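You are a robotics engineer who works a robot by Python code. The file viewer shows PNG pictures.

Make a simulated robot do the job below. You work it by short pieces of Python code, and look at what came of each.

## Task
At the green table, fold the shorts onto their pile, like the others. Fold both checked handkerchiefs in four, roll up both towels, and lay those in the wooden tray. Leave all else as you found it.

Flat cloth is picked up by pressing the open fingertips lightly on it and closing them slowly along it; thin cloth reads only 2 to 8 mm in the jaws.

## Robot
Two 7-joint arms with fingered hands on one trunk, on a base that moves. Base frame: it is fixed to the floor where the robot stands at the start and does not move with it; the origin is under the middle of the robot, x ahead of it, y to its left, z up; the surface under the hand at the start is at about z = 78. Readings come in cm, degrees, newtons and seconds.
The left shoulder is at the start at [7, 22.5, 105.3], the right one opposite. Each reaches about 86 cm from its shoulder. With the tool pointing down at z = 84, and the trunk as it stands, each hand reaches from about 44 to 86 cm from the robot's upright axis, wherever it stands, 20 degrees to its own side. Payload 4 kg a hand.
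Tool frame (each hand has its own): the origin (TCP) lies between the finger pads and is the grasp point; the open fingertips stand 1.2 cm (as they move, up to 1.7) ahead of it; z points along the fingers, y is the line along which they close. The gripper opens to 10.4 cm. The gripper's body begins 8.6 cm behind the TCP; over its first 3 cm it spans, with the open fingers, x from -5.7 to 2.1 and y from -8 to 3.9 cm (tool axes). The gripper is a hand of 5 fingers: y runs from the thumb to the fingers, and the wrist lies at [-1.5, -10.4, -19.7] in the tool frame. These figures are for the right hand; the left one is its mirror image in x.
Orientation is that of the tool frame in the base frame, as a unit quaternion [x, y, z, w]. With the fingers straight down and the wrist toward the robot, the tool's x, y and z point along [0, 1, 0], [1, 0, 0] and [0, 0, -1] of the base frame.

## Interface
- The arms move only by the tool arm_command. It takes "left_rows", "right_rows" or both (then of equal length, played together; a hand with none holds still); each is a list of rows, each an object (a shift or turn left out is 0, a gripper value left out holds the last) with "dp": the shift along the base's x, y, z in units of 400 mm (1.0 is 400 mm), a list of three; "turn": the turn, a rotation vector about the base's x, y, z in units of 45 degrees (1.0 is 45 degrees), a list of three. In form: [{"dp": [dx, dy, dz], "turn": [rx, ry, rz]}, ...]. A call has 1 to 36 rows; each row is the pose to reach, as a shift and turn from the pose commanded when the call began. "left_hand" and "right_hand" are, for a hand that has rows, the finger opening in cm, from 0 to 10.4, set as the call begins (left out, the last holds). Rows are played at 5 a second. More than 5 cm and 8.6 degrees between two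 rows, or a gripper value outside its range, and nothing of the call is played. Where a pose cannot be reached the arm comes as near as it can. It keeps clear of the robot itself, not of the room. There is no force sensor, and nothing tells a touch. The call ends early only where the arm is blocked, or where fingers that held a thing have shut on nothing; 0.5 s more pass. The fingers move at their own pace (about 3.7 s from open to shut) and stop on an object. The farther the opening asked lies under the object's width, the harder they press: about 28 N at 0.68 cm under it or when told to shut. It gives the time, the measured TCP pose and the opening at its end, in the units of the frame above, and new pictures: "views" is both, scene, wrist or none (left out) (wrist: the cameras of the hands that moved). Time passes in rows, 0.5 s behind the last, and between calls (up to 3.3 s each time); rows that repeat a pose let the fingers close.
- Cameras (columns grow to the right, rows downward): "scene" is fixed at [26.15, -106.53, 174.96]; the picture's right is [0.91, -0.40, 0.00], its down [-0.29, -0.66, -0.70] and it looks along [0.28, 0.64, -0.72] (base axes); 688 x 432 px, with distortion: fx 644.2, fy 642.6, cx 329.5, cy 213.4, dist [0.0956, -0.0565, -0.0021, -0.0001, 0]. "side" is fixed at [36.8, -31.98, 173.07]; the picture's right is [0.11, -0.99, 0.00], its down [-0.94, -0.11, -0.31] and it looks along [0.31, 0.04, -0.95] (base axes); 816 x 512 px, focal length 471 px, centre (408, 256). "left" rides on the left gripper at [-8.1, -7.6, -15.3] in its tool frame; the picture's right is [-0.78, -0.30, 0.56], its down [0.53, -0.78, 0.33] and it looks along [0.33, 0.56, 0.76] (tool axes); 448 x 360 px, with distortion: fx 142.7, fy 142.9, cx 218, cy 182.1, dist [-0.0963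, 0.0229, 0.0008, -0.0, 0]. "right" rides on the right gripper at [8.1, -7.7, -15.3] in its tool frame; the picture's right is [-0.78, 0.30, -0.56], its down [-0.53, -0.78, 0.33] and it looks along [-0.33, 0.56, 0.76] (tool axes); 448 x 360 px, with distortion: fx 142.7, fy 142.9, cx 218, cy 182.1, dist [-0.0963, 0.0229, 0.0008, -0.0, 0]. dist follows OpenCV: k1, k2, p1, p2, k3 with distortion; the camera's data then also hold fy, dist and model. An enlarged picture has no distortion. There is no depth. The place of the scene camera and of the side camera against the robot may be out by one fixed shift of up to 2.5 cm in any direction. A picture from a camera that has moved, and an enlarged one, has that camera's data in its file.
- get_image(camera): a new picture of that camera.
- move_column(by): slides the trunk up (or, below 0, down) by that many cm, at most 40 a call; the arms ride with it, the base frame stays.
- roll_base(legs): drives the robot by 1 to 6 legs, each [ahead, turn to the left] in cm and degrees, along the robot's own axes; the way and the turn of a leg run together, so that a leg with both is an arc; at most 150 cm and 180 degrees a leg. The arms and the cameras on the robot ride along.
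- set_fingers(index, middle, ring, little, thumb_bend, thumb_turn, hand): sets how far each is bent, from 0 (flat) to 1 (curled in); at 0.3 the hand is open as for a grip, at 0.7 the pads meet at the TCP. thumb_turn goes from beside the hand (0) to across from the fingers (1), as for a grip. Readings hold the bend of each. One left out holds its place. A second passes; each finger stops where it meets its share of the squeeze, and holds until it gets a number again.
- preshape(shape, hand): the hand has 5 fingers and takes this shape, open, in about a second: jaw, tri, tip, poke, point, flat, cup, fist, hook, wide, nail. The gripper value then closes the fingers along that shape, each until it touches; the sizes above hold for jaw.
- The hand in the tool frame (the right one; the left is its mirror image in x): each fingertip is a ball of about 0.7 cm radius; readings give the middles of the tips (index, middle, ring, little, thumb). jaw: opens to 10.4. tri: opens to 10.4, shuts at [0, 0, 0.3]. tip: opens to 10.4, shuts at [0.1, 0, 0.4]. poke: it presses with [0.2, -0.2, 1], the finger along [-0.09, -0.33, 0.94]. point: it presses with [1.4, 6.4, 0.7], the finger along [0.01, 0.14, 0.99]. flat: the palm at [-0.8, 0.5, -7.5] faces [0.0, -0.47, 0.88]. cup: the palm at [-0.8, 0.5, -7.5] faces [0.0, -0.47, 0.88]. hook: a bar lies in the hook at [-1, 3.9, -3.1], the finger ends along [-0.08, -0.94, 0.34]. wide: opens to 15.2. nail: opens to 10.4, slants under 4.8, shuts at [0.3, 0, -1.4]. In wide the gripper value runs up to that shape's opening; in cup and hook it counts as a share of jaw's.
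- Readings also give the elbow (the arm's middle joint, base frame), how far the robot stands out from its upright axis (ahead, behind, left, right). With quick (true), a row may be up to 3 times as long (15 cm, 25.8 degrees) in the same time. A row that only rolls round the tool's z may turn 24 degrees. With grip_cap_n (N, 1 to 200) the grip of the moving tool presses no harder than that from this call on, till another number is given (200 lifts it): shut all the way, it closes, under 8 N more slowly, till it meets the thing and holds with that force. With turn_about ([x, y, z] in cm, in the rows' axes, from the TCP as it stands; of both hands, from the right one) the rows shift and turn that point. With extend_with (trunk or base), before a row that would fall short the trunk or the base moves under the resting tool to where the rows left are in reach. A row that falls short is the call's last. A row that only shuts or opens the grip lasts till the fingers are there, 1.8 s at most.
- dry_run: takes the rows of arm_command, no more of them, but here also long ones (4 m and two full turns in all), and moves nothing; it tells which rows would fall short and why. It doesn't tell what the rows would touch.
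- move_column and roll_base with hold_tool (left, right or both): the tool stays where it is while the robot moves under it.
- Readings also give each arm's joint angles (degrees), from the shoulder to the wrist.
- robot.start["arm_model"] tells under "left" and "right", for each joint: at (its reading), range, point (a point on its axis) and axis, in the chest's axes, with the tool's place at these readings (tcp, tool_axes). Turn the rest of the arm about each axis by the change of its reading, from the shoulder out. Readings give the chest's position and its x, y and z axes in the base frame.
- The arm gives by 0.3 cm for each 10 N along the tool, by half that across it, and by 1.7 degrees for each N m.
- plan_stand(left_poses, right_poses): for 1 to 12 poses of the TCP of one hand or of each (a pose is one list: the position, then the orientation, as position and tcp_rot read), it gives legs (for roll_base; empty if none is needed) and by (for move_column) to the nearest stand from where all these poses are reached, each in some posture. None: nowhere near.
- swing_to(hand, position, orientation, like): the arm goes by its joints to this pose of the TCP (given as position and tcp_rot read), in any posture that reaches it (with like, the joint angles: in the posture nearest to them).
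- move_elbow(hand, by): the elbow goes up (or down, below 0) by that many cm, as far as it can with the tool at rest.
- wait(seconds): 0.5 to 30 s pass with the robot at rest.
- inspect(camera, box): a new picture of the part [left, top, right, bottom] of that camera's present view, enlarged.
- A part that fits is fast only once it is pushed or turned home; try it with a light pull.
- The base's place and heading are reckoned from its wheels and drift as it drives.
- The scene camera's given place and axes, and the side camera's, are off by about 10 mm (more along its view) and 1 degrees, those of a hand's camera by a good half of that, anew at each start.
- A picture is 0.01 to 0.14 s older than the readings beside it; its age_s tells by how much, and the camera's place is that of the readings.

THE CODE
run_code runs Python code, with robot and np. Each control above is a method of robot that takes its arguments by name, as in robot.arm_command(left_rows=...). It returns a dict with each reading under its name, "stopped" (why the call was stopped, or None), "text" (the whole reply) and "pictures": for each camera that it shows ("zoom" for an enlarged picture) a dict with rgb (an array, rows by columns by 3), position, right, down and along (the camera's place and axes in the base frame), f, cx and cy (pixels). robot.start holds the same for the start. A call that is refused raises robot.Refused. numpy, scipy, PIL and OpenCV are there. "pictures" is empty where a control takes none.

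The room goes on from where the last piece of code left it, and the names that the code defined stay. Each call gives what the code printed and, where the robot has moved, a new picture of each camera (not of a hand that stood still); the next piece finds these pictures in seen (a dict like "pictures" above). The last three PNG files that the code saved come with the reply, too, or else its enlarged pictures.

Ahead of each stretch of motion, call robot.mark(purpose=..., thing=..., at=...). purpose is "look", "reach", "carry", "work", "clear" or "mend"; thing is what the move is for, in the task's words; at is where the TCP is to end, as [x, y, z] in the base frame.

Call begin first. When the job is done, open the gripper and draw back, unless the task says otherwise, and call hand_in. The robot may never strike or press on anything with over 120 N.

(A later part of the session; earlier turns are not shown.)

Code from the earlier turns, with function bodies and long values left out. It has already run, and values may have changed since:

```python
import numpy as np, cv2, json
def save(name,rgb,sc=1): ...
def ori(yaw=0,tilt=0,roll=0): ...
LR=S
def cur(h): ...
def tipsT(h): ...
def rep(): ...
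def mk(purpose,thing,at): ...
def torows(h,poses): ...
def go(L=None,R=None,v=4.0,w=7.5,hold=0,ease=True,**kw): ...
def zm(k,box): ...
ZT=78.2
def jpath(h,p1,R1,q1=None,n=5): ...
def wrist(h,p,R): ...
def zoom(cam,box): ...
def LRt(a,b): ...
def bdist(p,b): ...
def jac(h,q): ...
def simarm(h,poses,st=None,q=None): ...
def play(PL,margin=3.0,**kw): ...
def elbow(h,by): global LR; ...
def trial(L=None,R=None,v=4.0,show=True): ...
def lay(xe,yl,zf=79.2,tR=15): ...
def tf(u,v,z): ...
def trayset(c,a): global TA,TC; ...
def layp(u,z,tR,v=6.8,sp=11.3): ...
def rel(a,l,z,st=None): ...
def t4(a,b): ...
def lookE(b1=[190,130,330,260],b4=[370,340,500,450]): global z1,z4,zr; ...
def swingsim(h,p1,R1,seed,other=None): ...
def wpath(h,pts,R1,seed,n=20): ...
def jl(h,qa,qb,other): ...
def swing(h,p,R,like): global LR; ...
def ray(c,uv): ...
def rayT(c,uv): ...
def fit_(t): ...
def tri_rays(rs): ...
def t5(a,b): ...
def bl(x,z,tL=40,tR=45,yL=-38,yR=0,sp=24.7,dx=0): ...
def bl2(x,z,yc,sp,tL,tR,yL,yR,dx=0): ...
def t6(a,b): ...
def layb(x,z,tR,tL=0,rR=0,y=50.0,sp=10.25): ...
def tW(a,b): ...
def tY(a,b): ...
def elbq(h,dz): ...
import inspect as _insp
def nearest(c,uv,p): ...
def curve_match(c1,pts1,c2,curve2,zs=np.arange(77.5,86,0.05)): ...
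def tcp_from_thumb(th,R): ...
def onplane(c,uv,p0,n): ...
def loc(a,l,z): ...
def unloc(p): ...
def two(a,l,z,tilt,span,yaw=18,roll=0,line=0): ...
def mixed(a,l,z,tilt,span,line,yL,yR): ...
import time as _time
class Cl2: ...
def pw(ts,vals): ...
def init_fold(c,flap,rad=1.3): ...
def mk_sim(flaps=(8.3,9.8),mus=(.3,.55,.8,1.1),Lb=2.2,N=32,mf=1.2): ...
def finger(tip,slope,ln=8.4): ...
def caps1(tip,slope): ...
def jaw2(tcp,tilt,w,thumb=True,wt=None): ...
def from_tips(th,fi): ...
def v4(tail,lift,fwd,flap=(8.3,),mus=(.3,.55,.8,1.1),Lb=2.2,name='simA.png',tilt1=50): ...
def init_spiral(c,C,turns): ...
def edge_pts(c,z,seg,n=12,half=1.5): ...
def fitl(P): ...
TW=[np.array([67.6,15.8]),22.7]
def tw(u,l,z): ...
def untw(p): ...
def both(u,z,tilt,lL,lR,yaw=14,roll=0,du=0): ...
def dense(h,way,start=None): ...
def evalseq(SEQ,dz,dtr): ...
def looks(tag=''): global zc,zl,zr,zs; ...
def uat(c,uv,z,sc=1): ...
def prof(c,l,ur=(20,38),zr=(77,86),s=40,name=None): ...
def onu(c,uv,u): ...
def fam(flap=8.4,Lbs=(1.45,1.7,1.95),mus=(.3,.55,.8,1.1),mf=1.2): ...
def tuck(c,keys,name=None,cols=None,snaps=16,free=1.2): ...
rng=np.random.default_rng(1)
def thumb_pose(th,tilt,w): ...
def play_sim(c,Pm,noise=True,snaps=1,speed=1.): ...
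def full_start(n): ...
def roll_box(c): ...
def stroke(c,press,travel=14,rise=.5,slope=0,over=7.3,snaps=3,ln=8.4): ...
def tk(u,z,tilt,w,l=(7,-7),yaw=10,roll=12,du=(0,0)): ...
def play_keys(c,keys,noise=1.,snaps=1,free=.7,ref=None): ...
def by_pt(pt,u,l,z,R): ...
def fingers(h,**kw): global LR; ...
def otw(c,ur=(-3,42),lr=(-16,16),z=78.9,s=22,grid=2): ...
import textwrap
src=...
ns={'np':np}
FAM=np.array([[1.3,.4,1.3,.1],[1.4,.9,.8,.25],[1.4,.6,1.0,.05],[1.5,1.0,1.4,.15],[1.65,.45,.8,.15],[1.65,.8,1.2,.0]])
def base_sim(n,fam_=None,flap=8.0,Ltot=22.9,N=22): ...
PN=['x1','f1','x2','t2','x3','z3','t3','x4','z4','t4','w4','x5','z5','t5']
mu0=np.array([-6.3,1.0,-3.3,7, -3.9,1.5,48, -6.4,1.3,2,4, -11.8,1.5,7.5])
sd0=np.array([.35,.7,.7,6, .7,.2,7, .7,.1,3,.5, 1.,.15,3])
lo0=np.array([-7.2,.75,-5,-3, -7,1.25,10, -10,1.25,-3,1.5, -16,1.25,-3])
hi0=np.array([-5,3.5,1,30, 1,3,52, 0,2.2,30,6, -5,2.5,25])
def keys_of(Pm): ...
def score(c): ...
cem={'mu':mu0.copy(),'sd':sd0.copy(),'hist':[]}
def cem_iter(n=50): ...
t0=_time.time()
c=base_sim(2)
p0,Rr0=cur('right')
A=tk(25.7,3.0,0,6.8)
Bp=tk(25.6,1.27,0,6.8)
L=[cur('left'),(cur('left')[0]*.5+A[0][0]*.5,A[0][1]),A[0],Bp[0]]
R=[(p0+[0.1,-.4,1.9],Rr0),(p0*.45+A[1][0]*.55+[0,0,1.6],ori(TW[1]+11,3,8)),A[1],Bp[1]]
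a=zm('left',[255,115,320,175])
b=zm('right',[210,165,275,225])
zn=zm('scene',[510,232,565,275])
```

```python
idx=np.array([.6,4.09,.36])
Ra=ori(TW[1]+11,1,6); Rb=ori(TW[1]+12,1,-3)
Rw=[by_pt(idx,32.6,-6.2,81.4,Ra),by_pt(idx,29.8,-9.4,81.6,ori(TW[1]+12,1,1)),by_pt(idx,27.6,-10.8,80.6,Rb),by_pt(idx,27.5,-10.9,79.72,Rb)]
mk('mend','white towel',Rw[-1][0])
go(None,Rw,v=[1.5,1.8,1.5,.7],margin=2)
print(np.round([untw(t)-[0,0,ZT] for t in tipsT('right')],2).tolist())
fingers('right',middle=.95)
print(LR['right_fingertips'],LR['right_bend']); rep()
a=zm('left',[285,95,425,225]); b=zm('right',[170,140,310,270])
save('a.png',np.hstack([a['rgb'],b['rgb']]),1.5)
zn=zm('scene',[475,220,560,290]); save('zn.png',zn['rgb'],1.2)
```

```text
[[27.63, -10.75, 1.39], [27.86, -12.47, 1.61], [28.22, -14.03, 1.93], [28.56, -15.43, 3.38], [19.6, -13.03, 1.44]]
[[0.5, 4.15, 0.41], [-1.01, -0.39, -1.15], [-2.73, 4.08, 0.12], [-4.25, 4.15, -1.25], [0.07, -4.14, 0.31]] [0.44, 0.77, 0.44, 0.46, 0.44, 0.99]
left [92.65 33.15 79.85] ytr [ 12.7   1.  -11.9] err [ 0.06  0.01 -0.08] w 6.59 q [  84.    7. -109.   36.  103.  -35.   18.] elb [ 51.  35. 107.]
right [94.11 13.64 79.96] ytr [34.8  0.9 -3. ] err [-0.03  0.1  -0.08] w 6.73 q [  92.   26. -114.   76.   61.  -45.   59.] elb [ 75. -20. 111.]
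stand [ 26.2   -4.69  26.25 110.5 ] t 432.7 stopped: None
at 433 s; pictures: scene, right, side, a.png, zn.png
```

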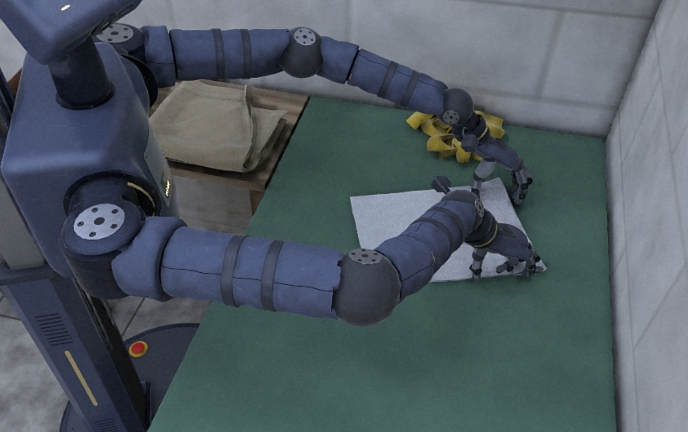

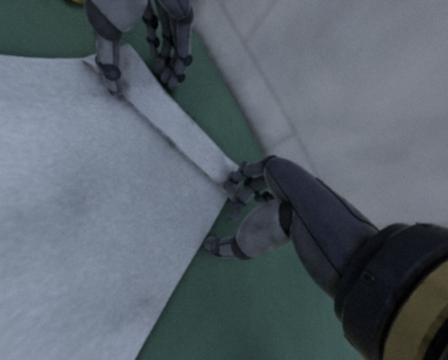

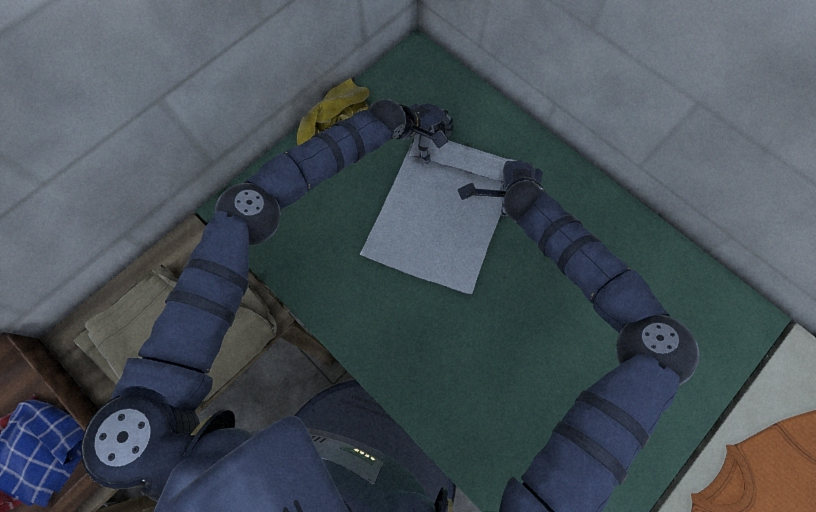

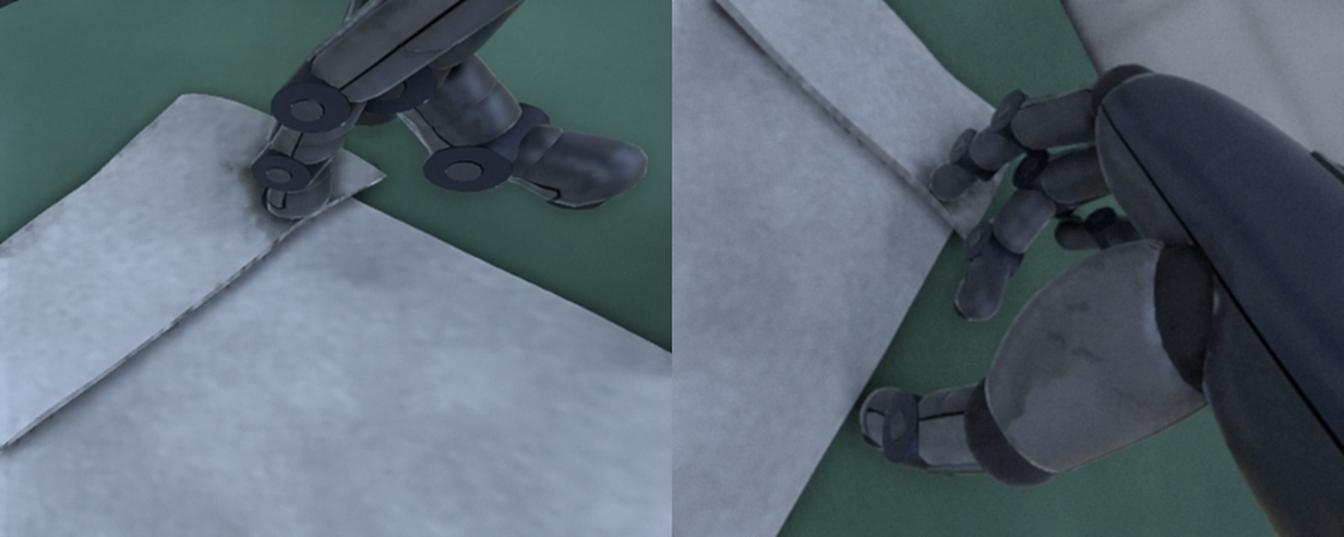

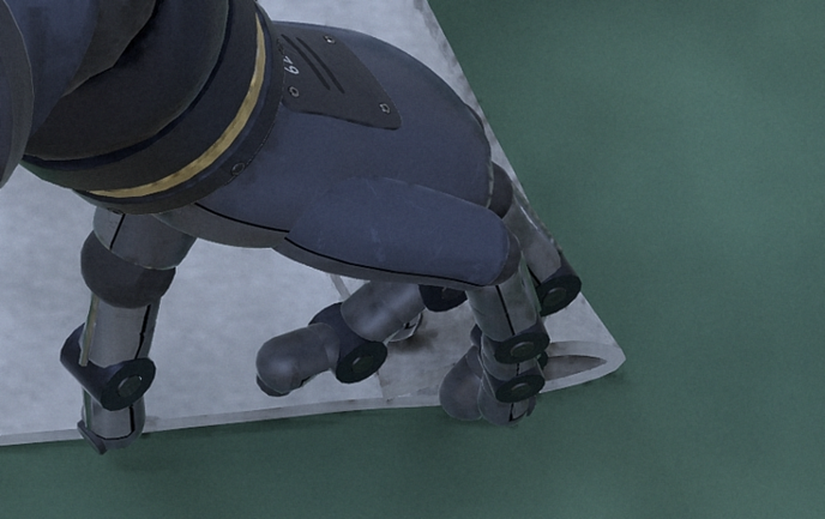

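```python
save('pr.png',prof(zn,-12.3,ur=(23,37),zr=(77,84),s=55),1)
p0,Rr0=cur('right')
R=[(p0+[0,0,2.4],Rr0),(p0*.45+A[1][0]*.55+[0,0,2.2],ori(TW[1]+11,1,6)),A[1],Bp[1]]
mk('work','white towel',Bp[1][0])
go(None,R,v=[1.3,1.5,1.5,.9],rh=6.8,margin=2)
rep()
zs=zm('side',[385,105,545,225]); zl=zm('left',[170,90,400,300]); zr=zm('right',[48,90,278,300])
save('a.png',np.vstack([otw(c_,ur=(23,36),z=79.0,s=30) for c_ in (zs,zl,zr)]),1)
for h in ('left','right'): print(np.round([untw(t)-[0,0,ZT] for t in tipsT(h)],2).tolist())
```

```text
left [92.65 33.15 79.86] ytr [ 12.7   1.  -11.9] err [ 0.06  0.   -0.07] w 6.59 q [  84.    7. -109.   36.  103.  -34.   18.] elb [ 51.  35. 107.]
right [97.47 21.49 79.86] ytr [32.7  0.6 12.1] err [-0.03  0.07 -0.07] w 6.95 q [  83.   15. -102.   47.   83.  -37.   36.] elb [ 74. -14. 106.]
stand [ 26.19  -4.7   26.25 110.76] t 435.3 stopped: None
[[33.72, 4.97, 1.41], [34.03, 6.65, 1.15], [34.3, 8.28, 1.18], [34.66, 9.93, 2.04], [25.61, 7.0, 1.27]]
[[33.53, -4.9, 1.47], [33.95, -6.57, 1.11], [34.34, -8.22, 1.1], [34.71, -9.91, 1.97], [25.65, -6.86, 1.33]]
at 435 s; pictures: scene, right, side, pr.png, a.png
```

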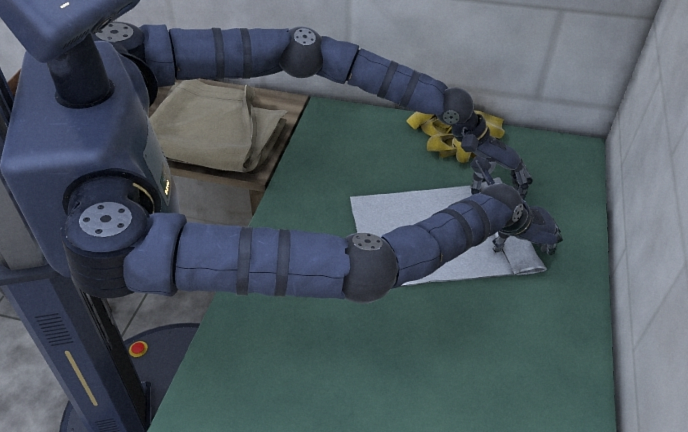

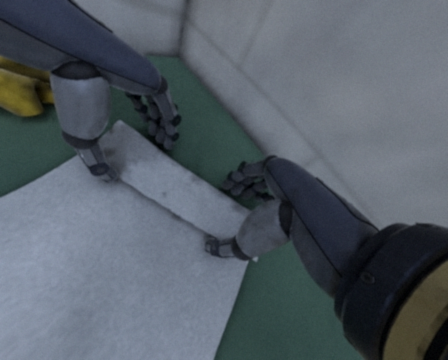

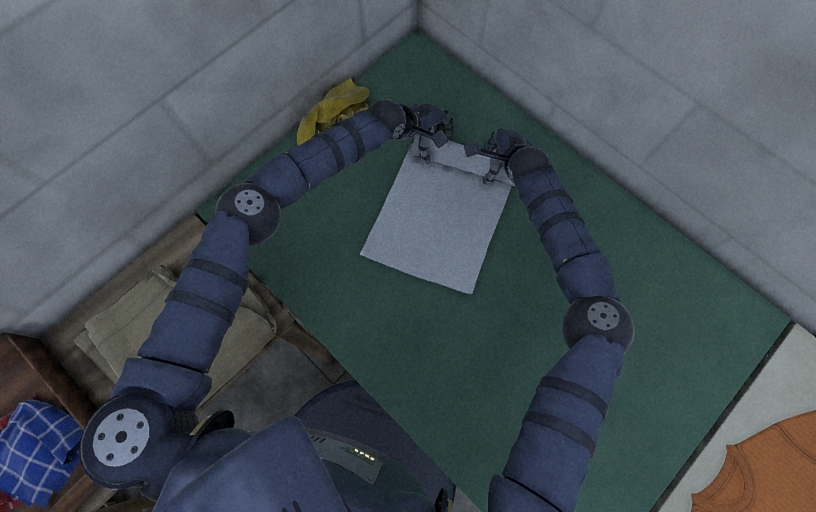

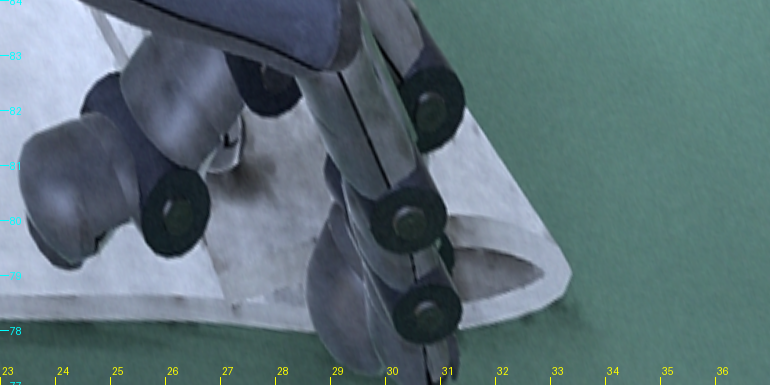

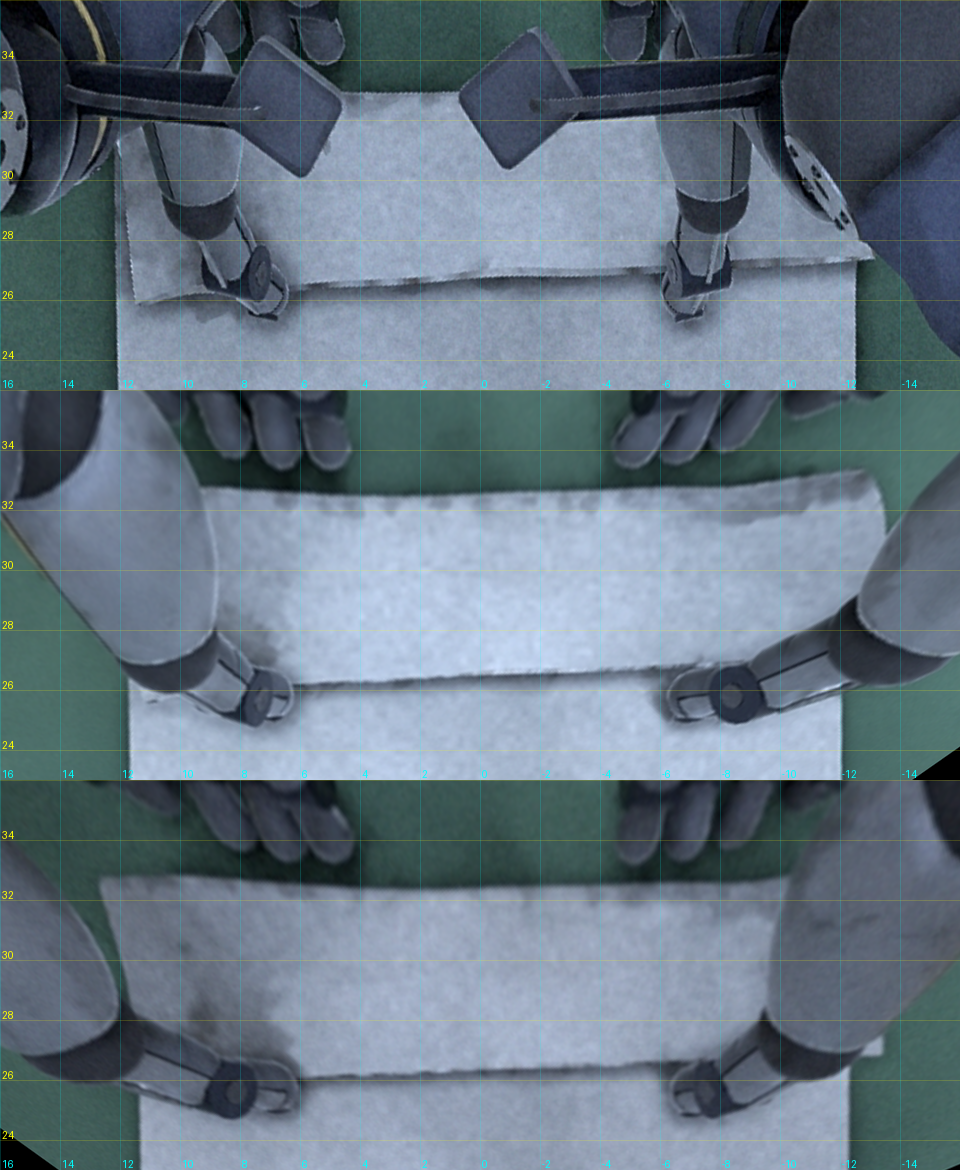

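```python
def keyrows(keys,**kw):
    "keys: (row, thumb u, thumb z, tilt, w); the first is the present state"
    K=np.array(keys,float); PL={'left':[],'right':[]}
    for r in range(1,int(K[-1,0])+1):
        v=[np.interp(r,K[:,0],K[:,i]) for i in range(1,5)]; a,b=tk(*v,**kw); PL['left'].append(a); PL['right'].append(b)
    return PL
PL=keyrows([(0,25.6,1.27,0,6.8),(10.4,30.35,1.25,6,1.0),(11,30.35,1.25,6,1.0)])
for h in PL: print(simarm(h,PL[h]))
mk('work','white towel',PL['right'][-1][0])
play(PL,lh=1.0,rh=1.0,margin=2)
rep(); looks()
for h in ('left','right'): print(np.round([untw(t)-[0,0,ZT] for t in tipsT(h)],2).tolist())
```

```text
(array([  84.  ,    8.49, -111.35,   38.14,   98.55,  -25.37,   23.99]), array([ 50.44,  35.74, 106.6 ]), (np.float64(14.1), 'wrist/green', 10))
(array([  83.03,   16.48, -105.  ,   49.68,   73.17,  -29.18,   47.32]), array([ 74.33, -14.4 , 106.34]), (np.float64(14.1), 'wrist/green', 10))
left [94.11 34.31 79.97] ytr [ 12.8   8.2 -12.1] err [ 0.03 -0.04 -0.07] w 0.47 q [  84.    8. -111.   38.   98.  -26.   24.] elb [ 50.  36. 107.]
right [99.31 21.73 79.95] ytr [32.9  8.  12. ] err [-0.09  0.1  -0.09] w 0.4 q [  83.   16. -104.   49.   73.  -30.   46.] elb [ 74. -14. 106.]
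stand [ 26.17  -4.69  26.25 110.77] t 438.0 stopped: None
[[32.36, 6.05, 1.65], [32.59, 7.68, 1.27], [32.32, 9.42, 1.27], [32.74, 11.18, 2.17], [30.45, 6.89, 1.32]]
[[32.36, -5.98, 1.66], [32.77, -7.71, 1.13], [32.32, -9.34, 1.23], [32.71, -11.08, 2.1], [30.5, -6.72, 1.39]]
at 438 s; pictures: scene, right, left, side, zs.png, zc.png, zh.png
```

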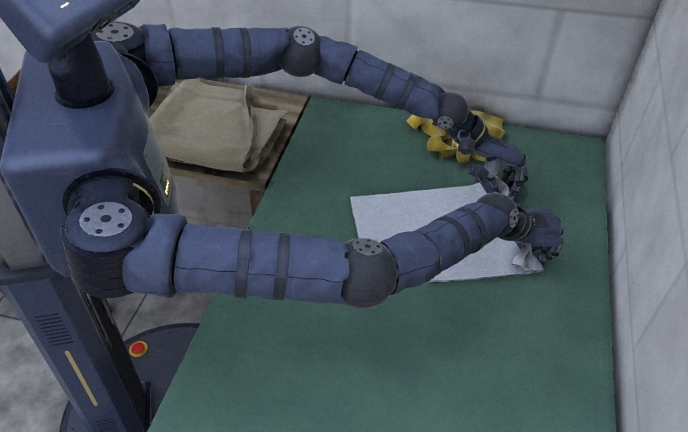

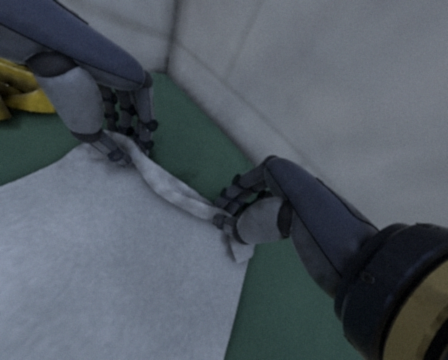

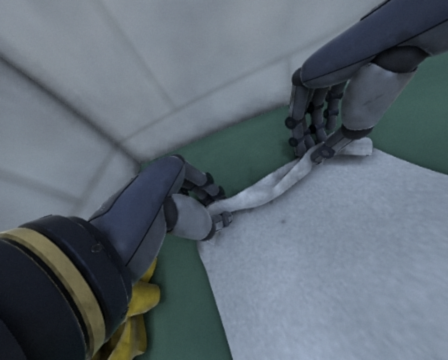

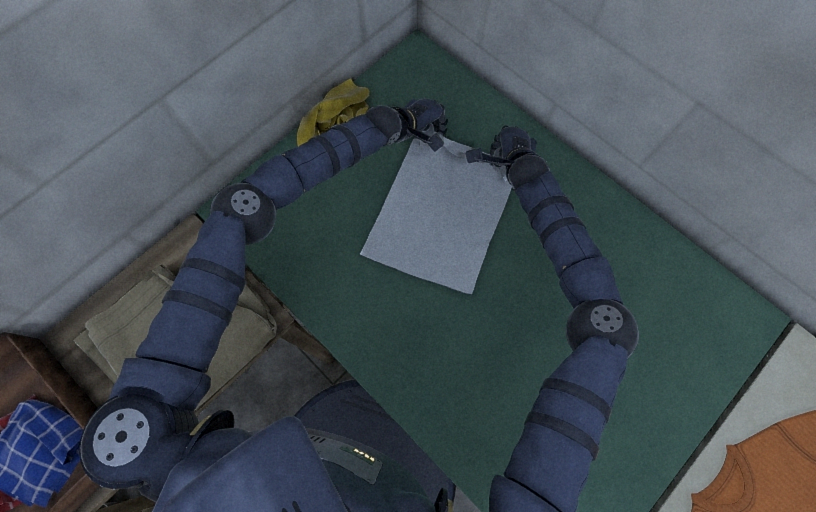

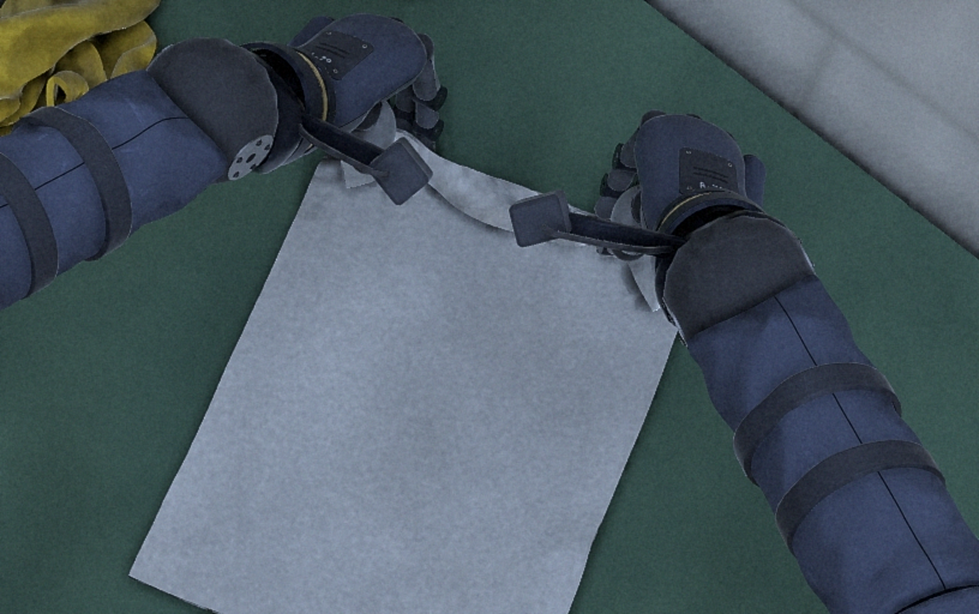

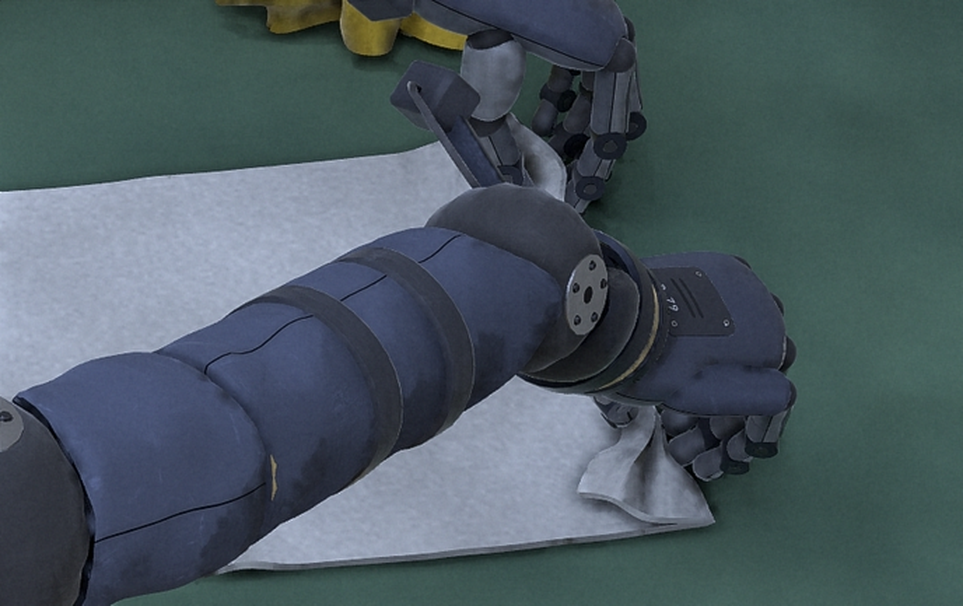

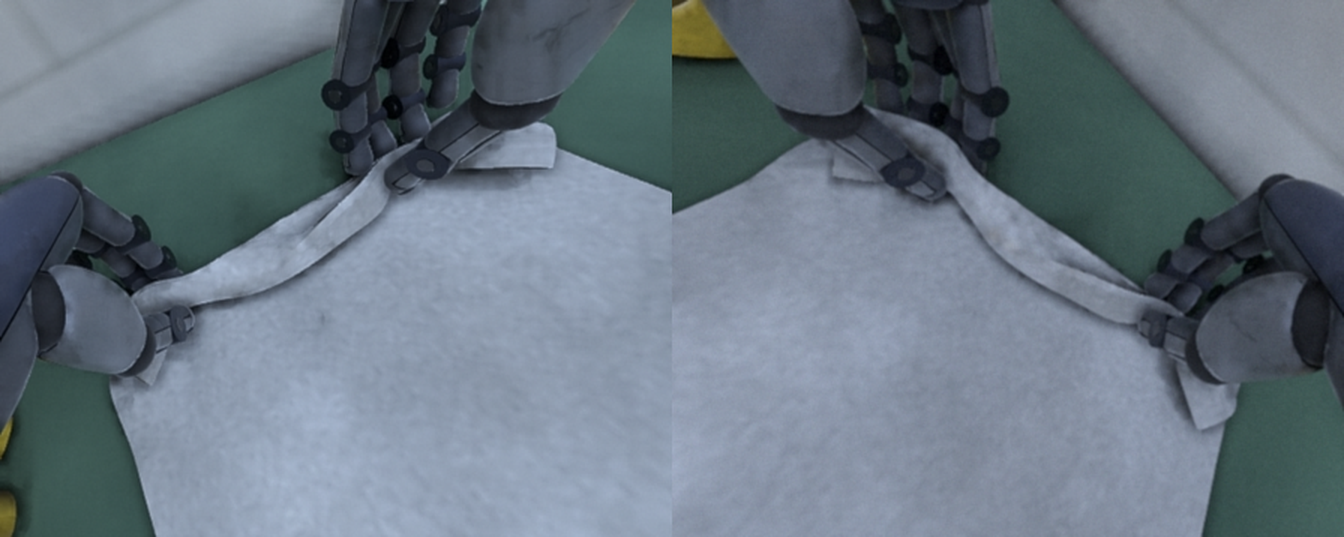

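```python
def bright(c,k=1.4): return np.clip(c['rgb']*k,0,255).astype(np.uint8)
a=zm('left',[200,125,385,255]); b=zm('right',[75,120,260,270])
save('a.png',bright(a),2.2); save('b.png',bright(b),2.2)
zn=zm('scene',[495,225,565,285]); save('zn.png',bright(zn),1.3)
```

```text
at 438 s; pictures: a.png, b.png, zn.png
```

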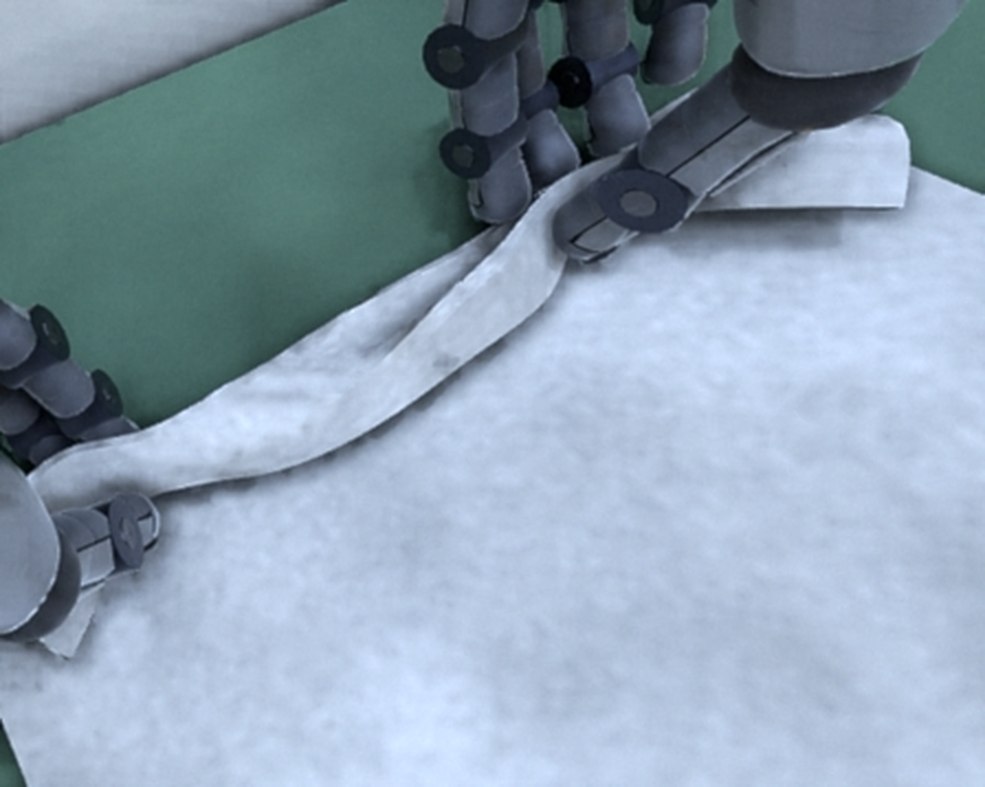

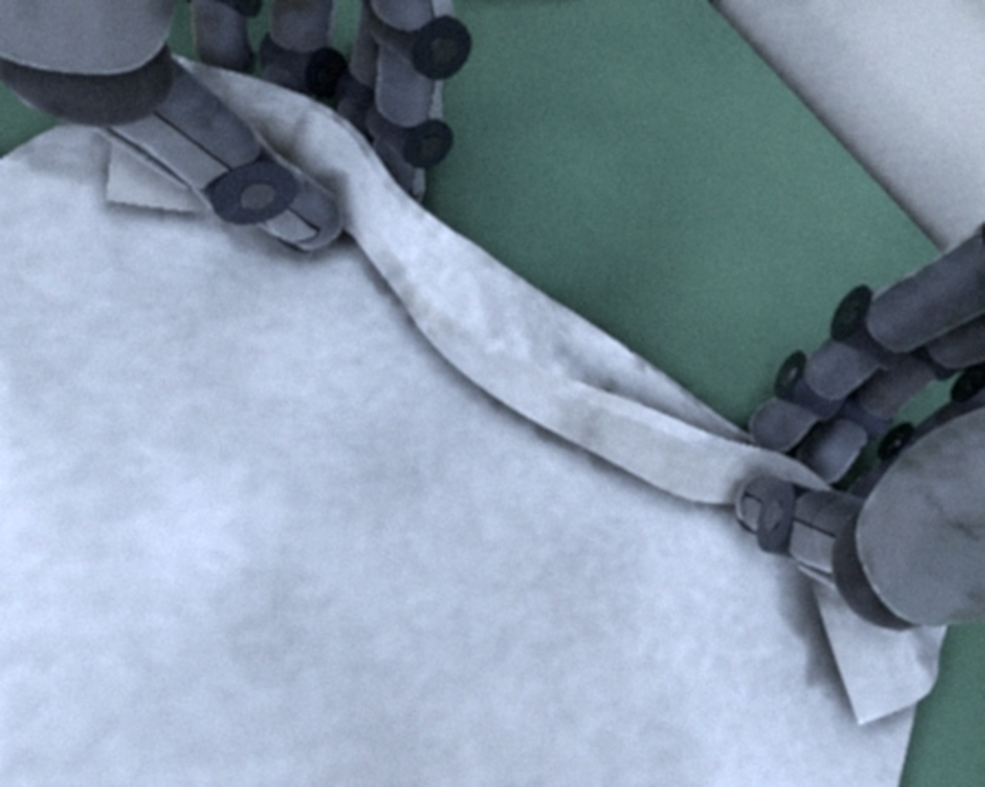

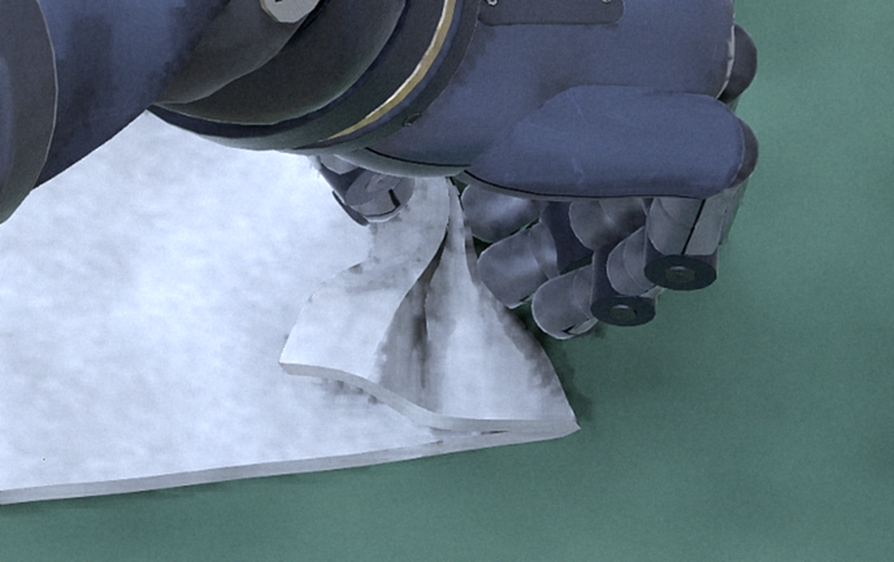

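```python
PL=keyrows([(0,30.35,1.25,6,1.0),(3,29.9,3.0,24,1.0),(6.5,28.8,3.5,50,1.0),(9,27.6,2.4,52,1.0),(11,26.9,1.5,52,1.0)])
for h in PL: print(simarm(h,PL[h]))
print(robot.dry_run(**{h+'_rows':torows(h,l) for h,l in PL.items()})['text'])
```

```text
(array([ 52.8 ,  23.61, -77.79,  71.73, -50.82, -37.29, 125.73]), array([39.82, 39.88, 92.36]), (np.float64(0.8), 'wrist/green', 10))
(array([ 56.21,  26.97, -85.53,  76.58, -43.68, -48.85, 125.59]), array([ 70.89, -22.41,  94.05]), (np.float64(0.8), 'wrist/green', 10))
every row is in reach
left fingertips at the last pose, as now bent (base frame): [[91.3, -32.6, 81.5], [92.0, -31.1, 81.2], [92.1, -29.3, 80.6], [92.1, -27.5, 81.1], [90.2, -31.9, 79.8]]
right fingertips at the last pose, as now bent (base frame): [[87.6, -45.0, 81.5], [87.5, -46.8, 81.1], [86.6, -48.2, 80.5], [85.6, -49.8, 81.1], [86.4, -45.0, 79.9]]
at 438 s; pictures: scene, side
```

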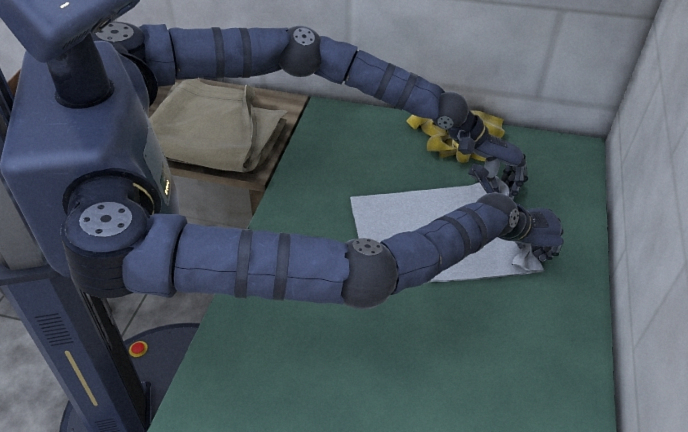

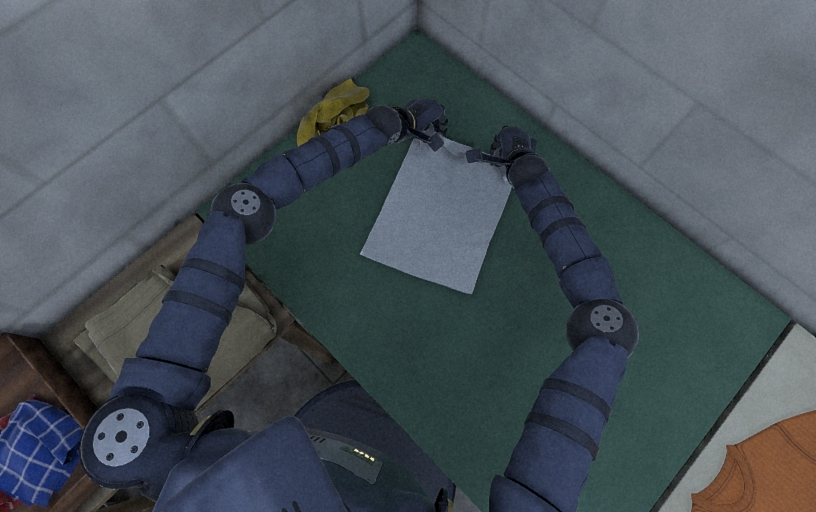

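```python
PL=keyrows([(0,30.35,1.25,6,1.0),(3,29.9,3.0,24,1.0),(6.5,28.8,3.6,48,1.0),(9,27.6,2.5,48,1.0),(11,26.8,1.55,46,1.0)])
for h in PL: print(simarm(h,PL[h]))
mk('work','white towel',PL['right'][-1][0])
play(PL,margin=2)
rep(); looks()
def tips():
    for h in ('left','right'): print(np.round([untw(t)-[0,0,ZT] for t in tipsT(h)],1).tolist())
tips()
```

```text
(array([ 56.83,  25.07, -80.95,  73.71, -37.43, -35.28, 117.89]), array([40.31, 40.98, 94.23]), (np.float64(2.9), 'wrist/green', 10))
(array([ 59.23,  28.3 , -86.67,  78.68, -33.2 , -45.94, 119.36]), array([ 71.7 , -22.79,  95.53]), (np.float64(2.9), 'wrist/green', 10))
left [90.17 32.95 80.93] ytr [ 12.8  47.5 -12.1] err [ 0.01 -0.03 -0.06] w 0.25 q [ 54.  25. -75.  74. -37. -34. 113.] elb [40. 40. 93.]
right [95.65 19.9  80.87] ytr [32.6 47.5 12.1] err [-0.02  0.1  -0.12] w 0.36 q [ 58.  28. -85.  79. -33. -46. 118.] elb [ 72. -23.  95.]
stand [ 26.19  -4.68  26.25 110.66] t 440.8 stopped: None
[[28.1, 6.5, 3.0], [28.4, 8.1, 2.7], [28.0, 9.7, 2.2], [27.5, 11.5, 2.9], [26.8, 6.9, 1.7]]
[[28.3, -6.3, 3.1], [28.5, -8.1, 2.7], [28.1, -9.7, 2.3], [27.6, -11.5, 2.9], [26.9, -6.8, 1.7]]
at 441 s; pictures: scene, right, left, side, zs.png, zc.png, zh.png
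```

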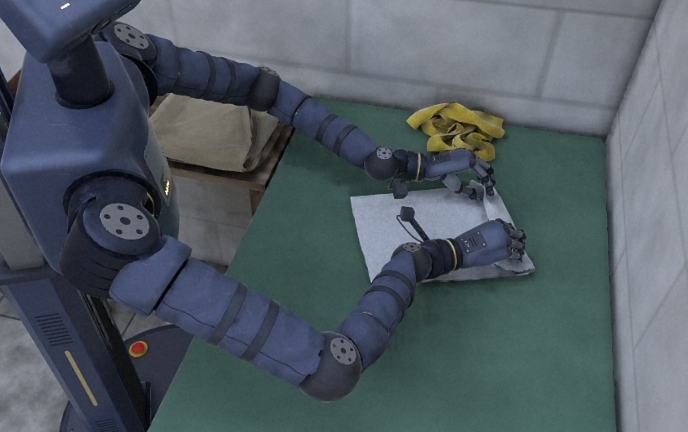

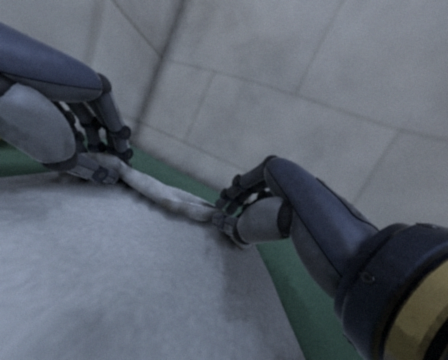

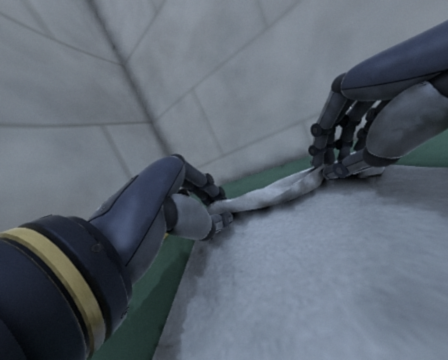

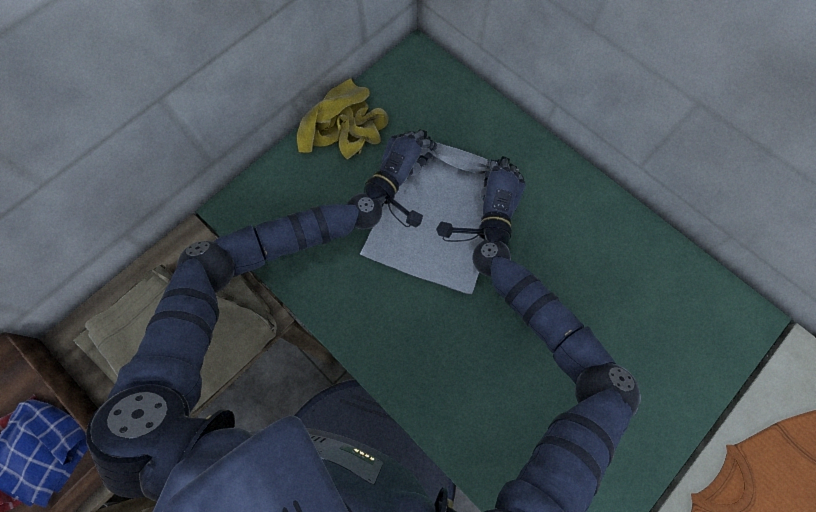

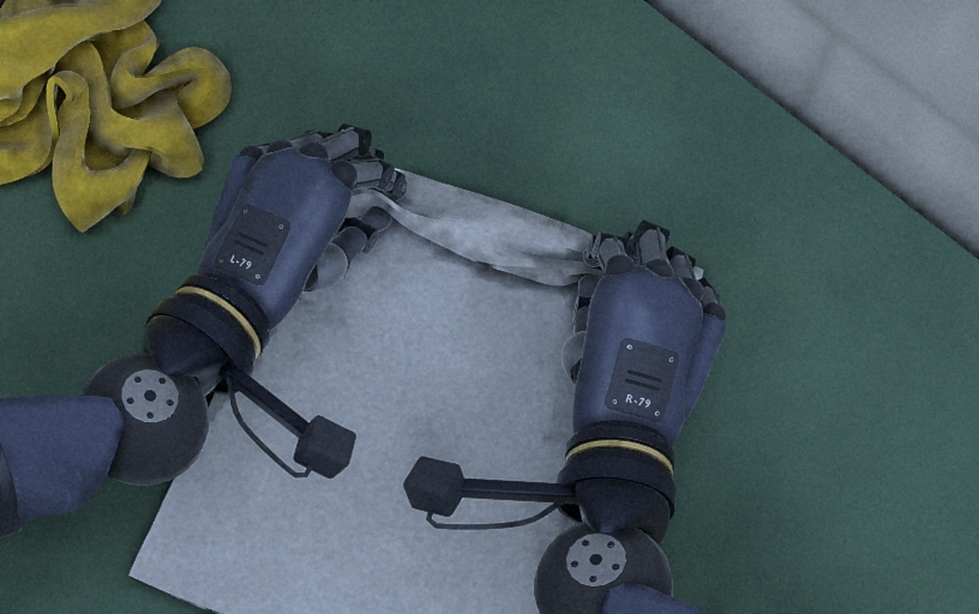

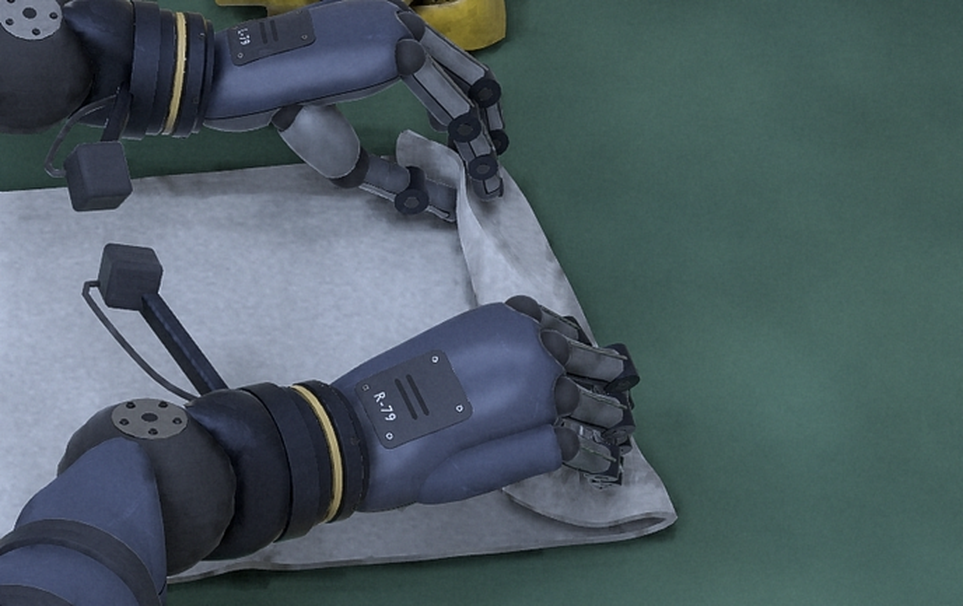

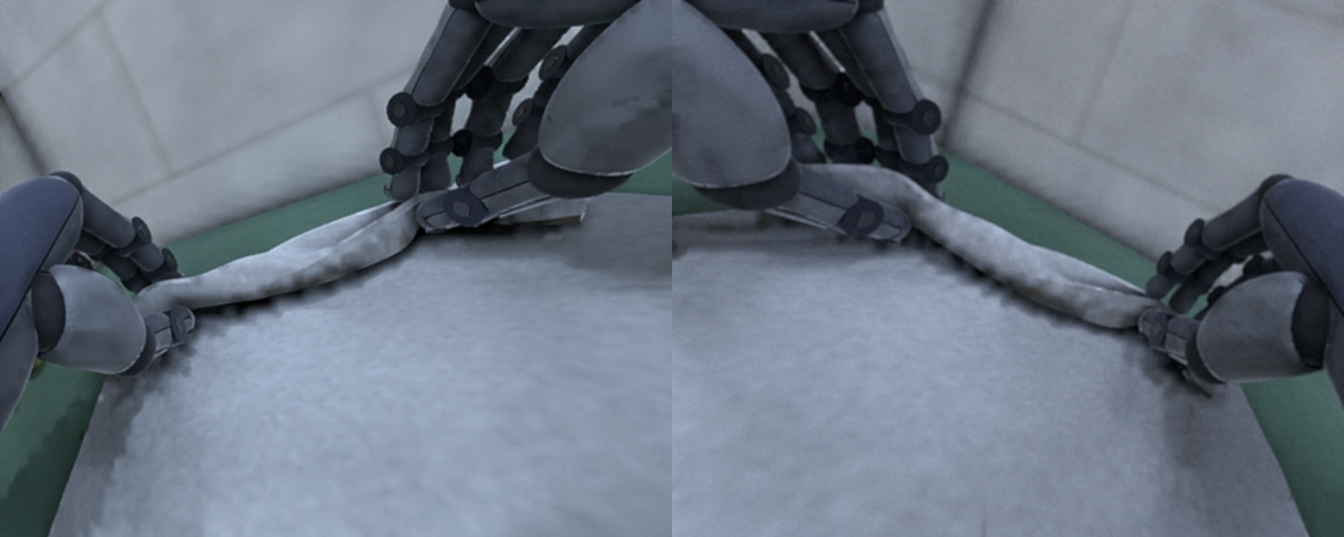

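```python
a=zm('left',[205,135,385,235]); b=zm('right',[55,135,255,255])
save('a.png',bright(a),2.2); save('b.png',bright(b),2.2)
zn=zm('scene',[480,235,550,285]); zn2=zm('scene',[460,170,530,235]); save('zn.png',np.hstack([bright(zn),bright(zn2)]),1.1)
```

```text
at 441 s; pictures: a.png, b.png, zn.png
```

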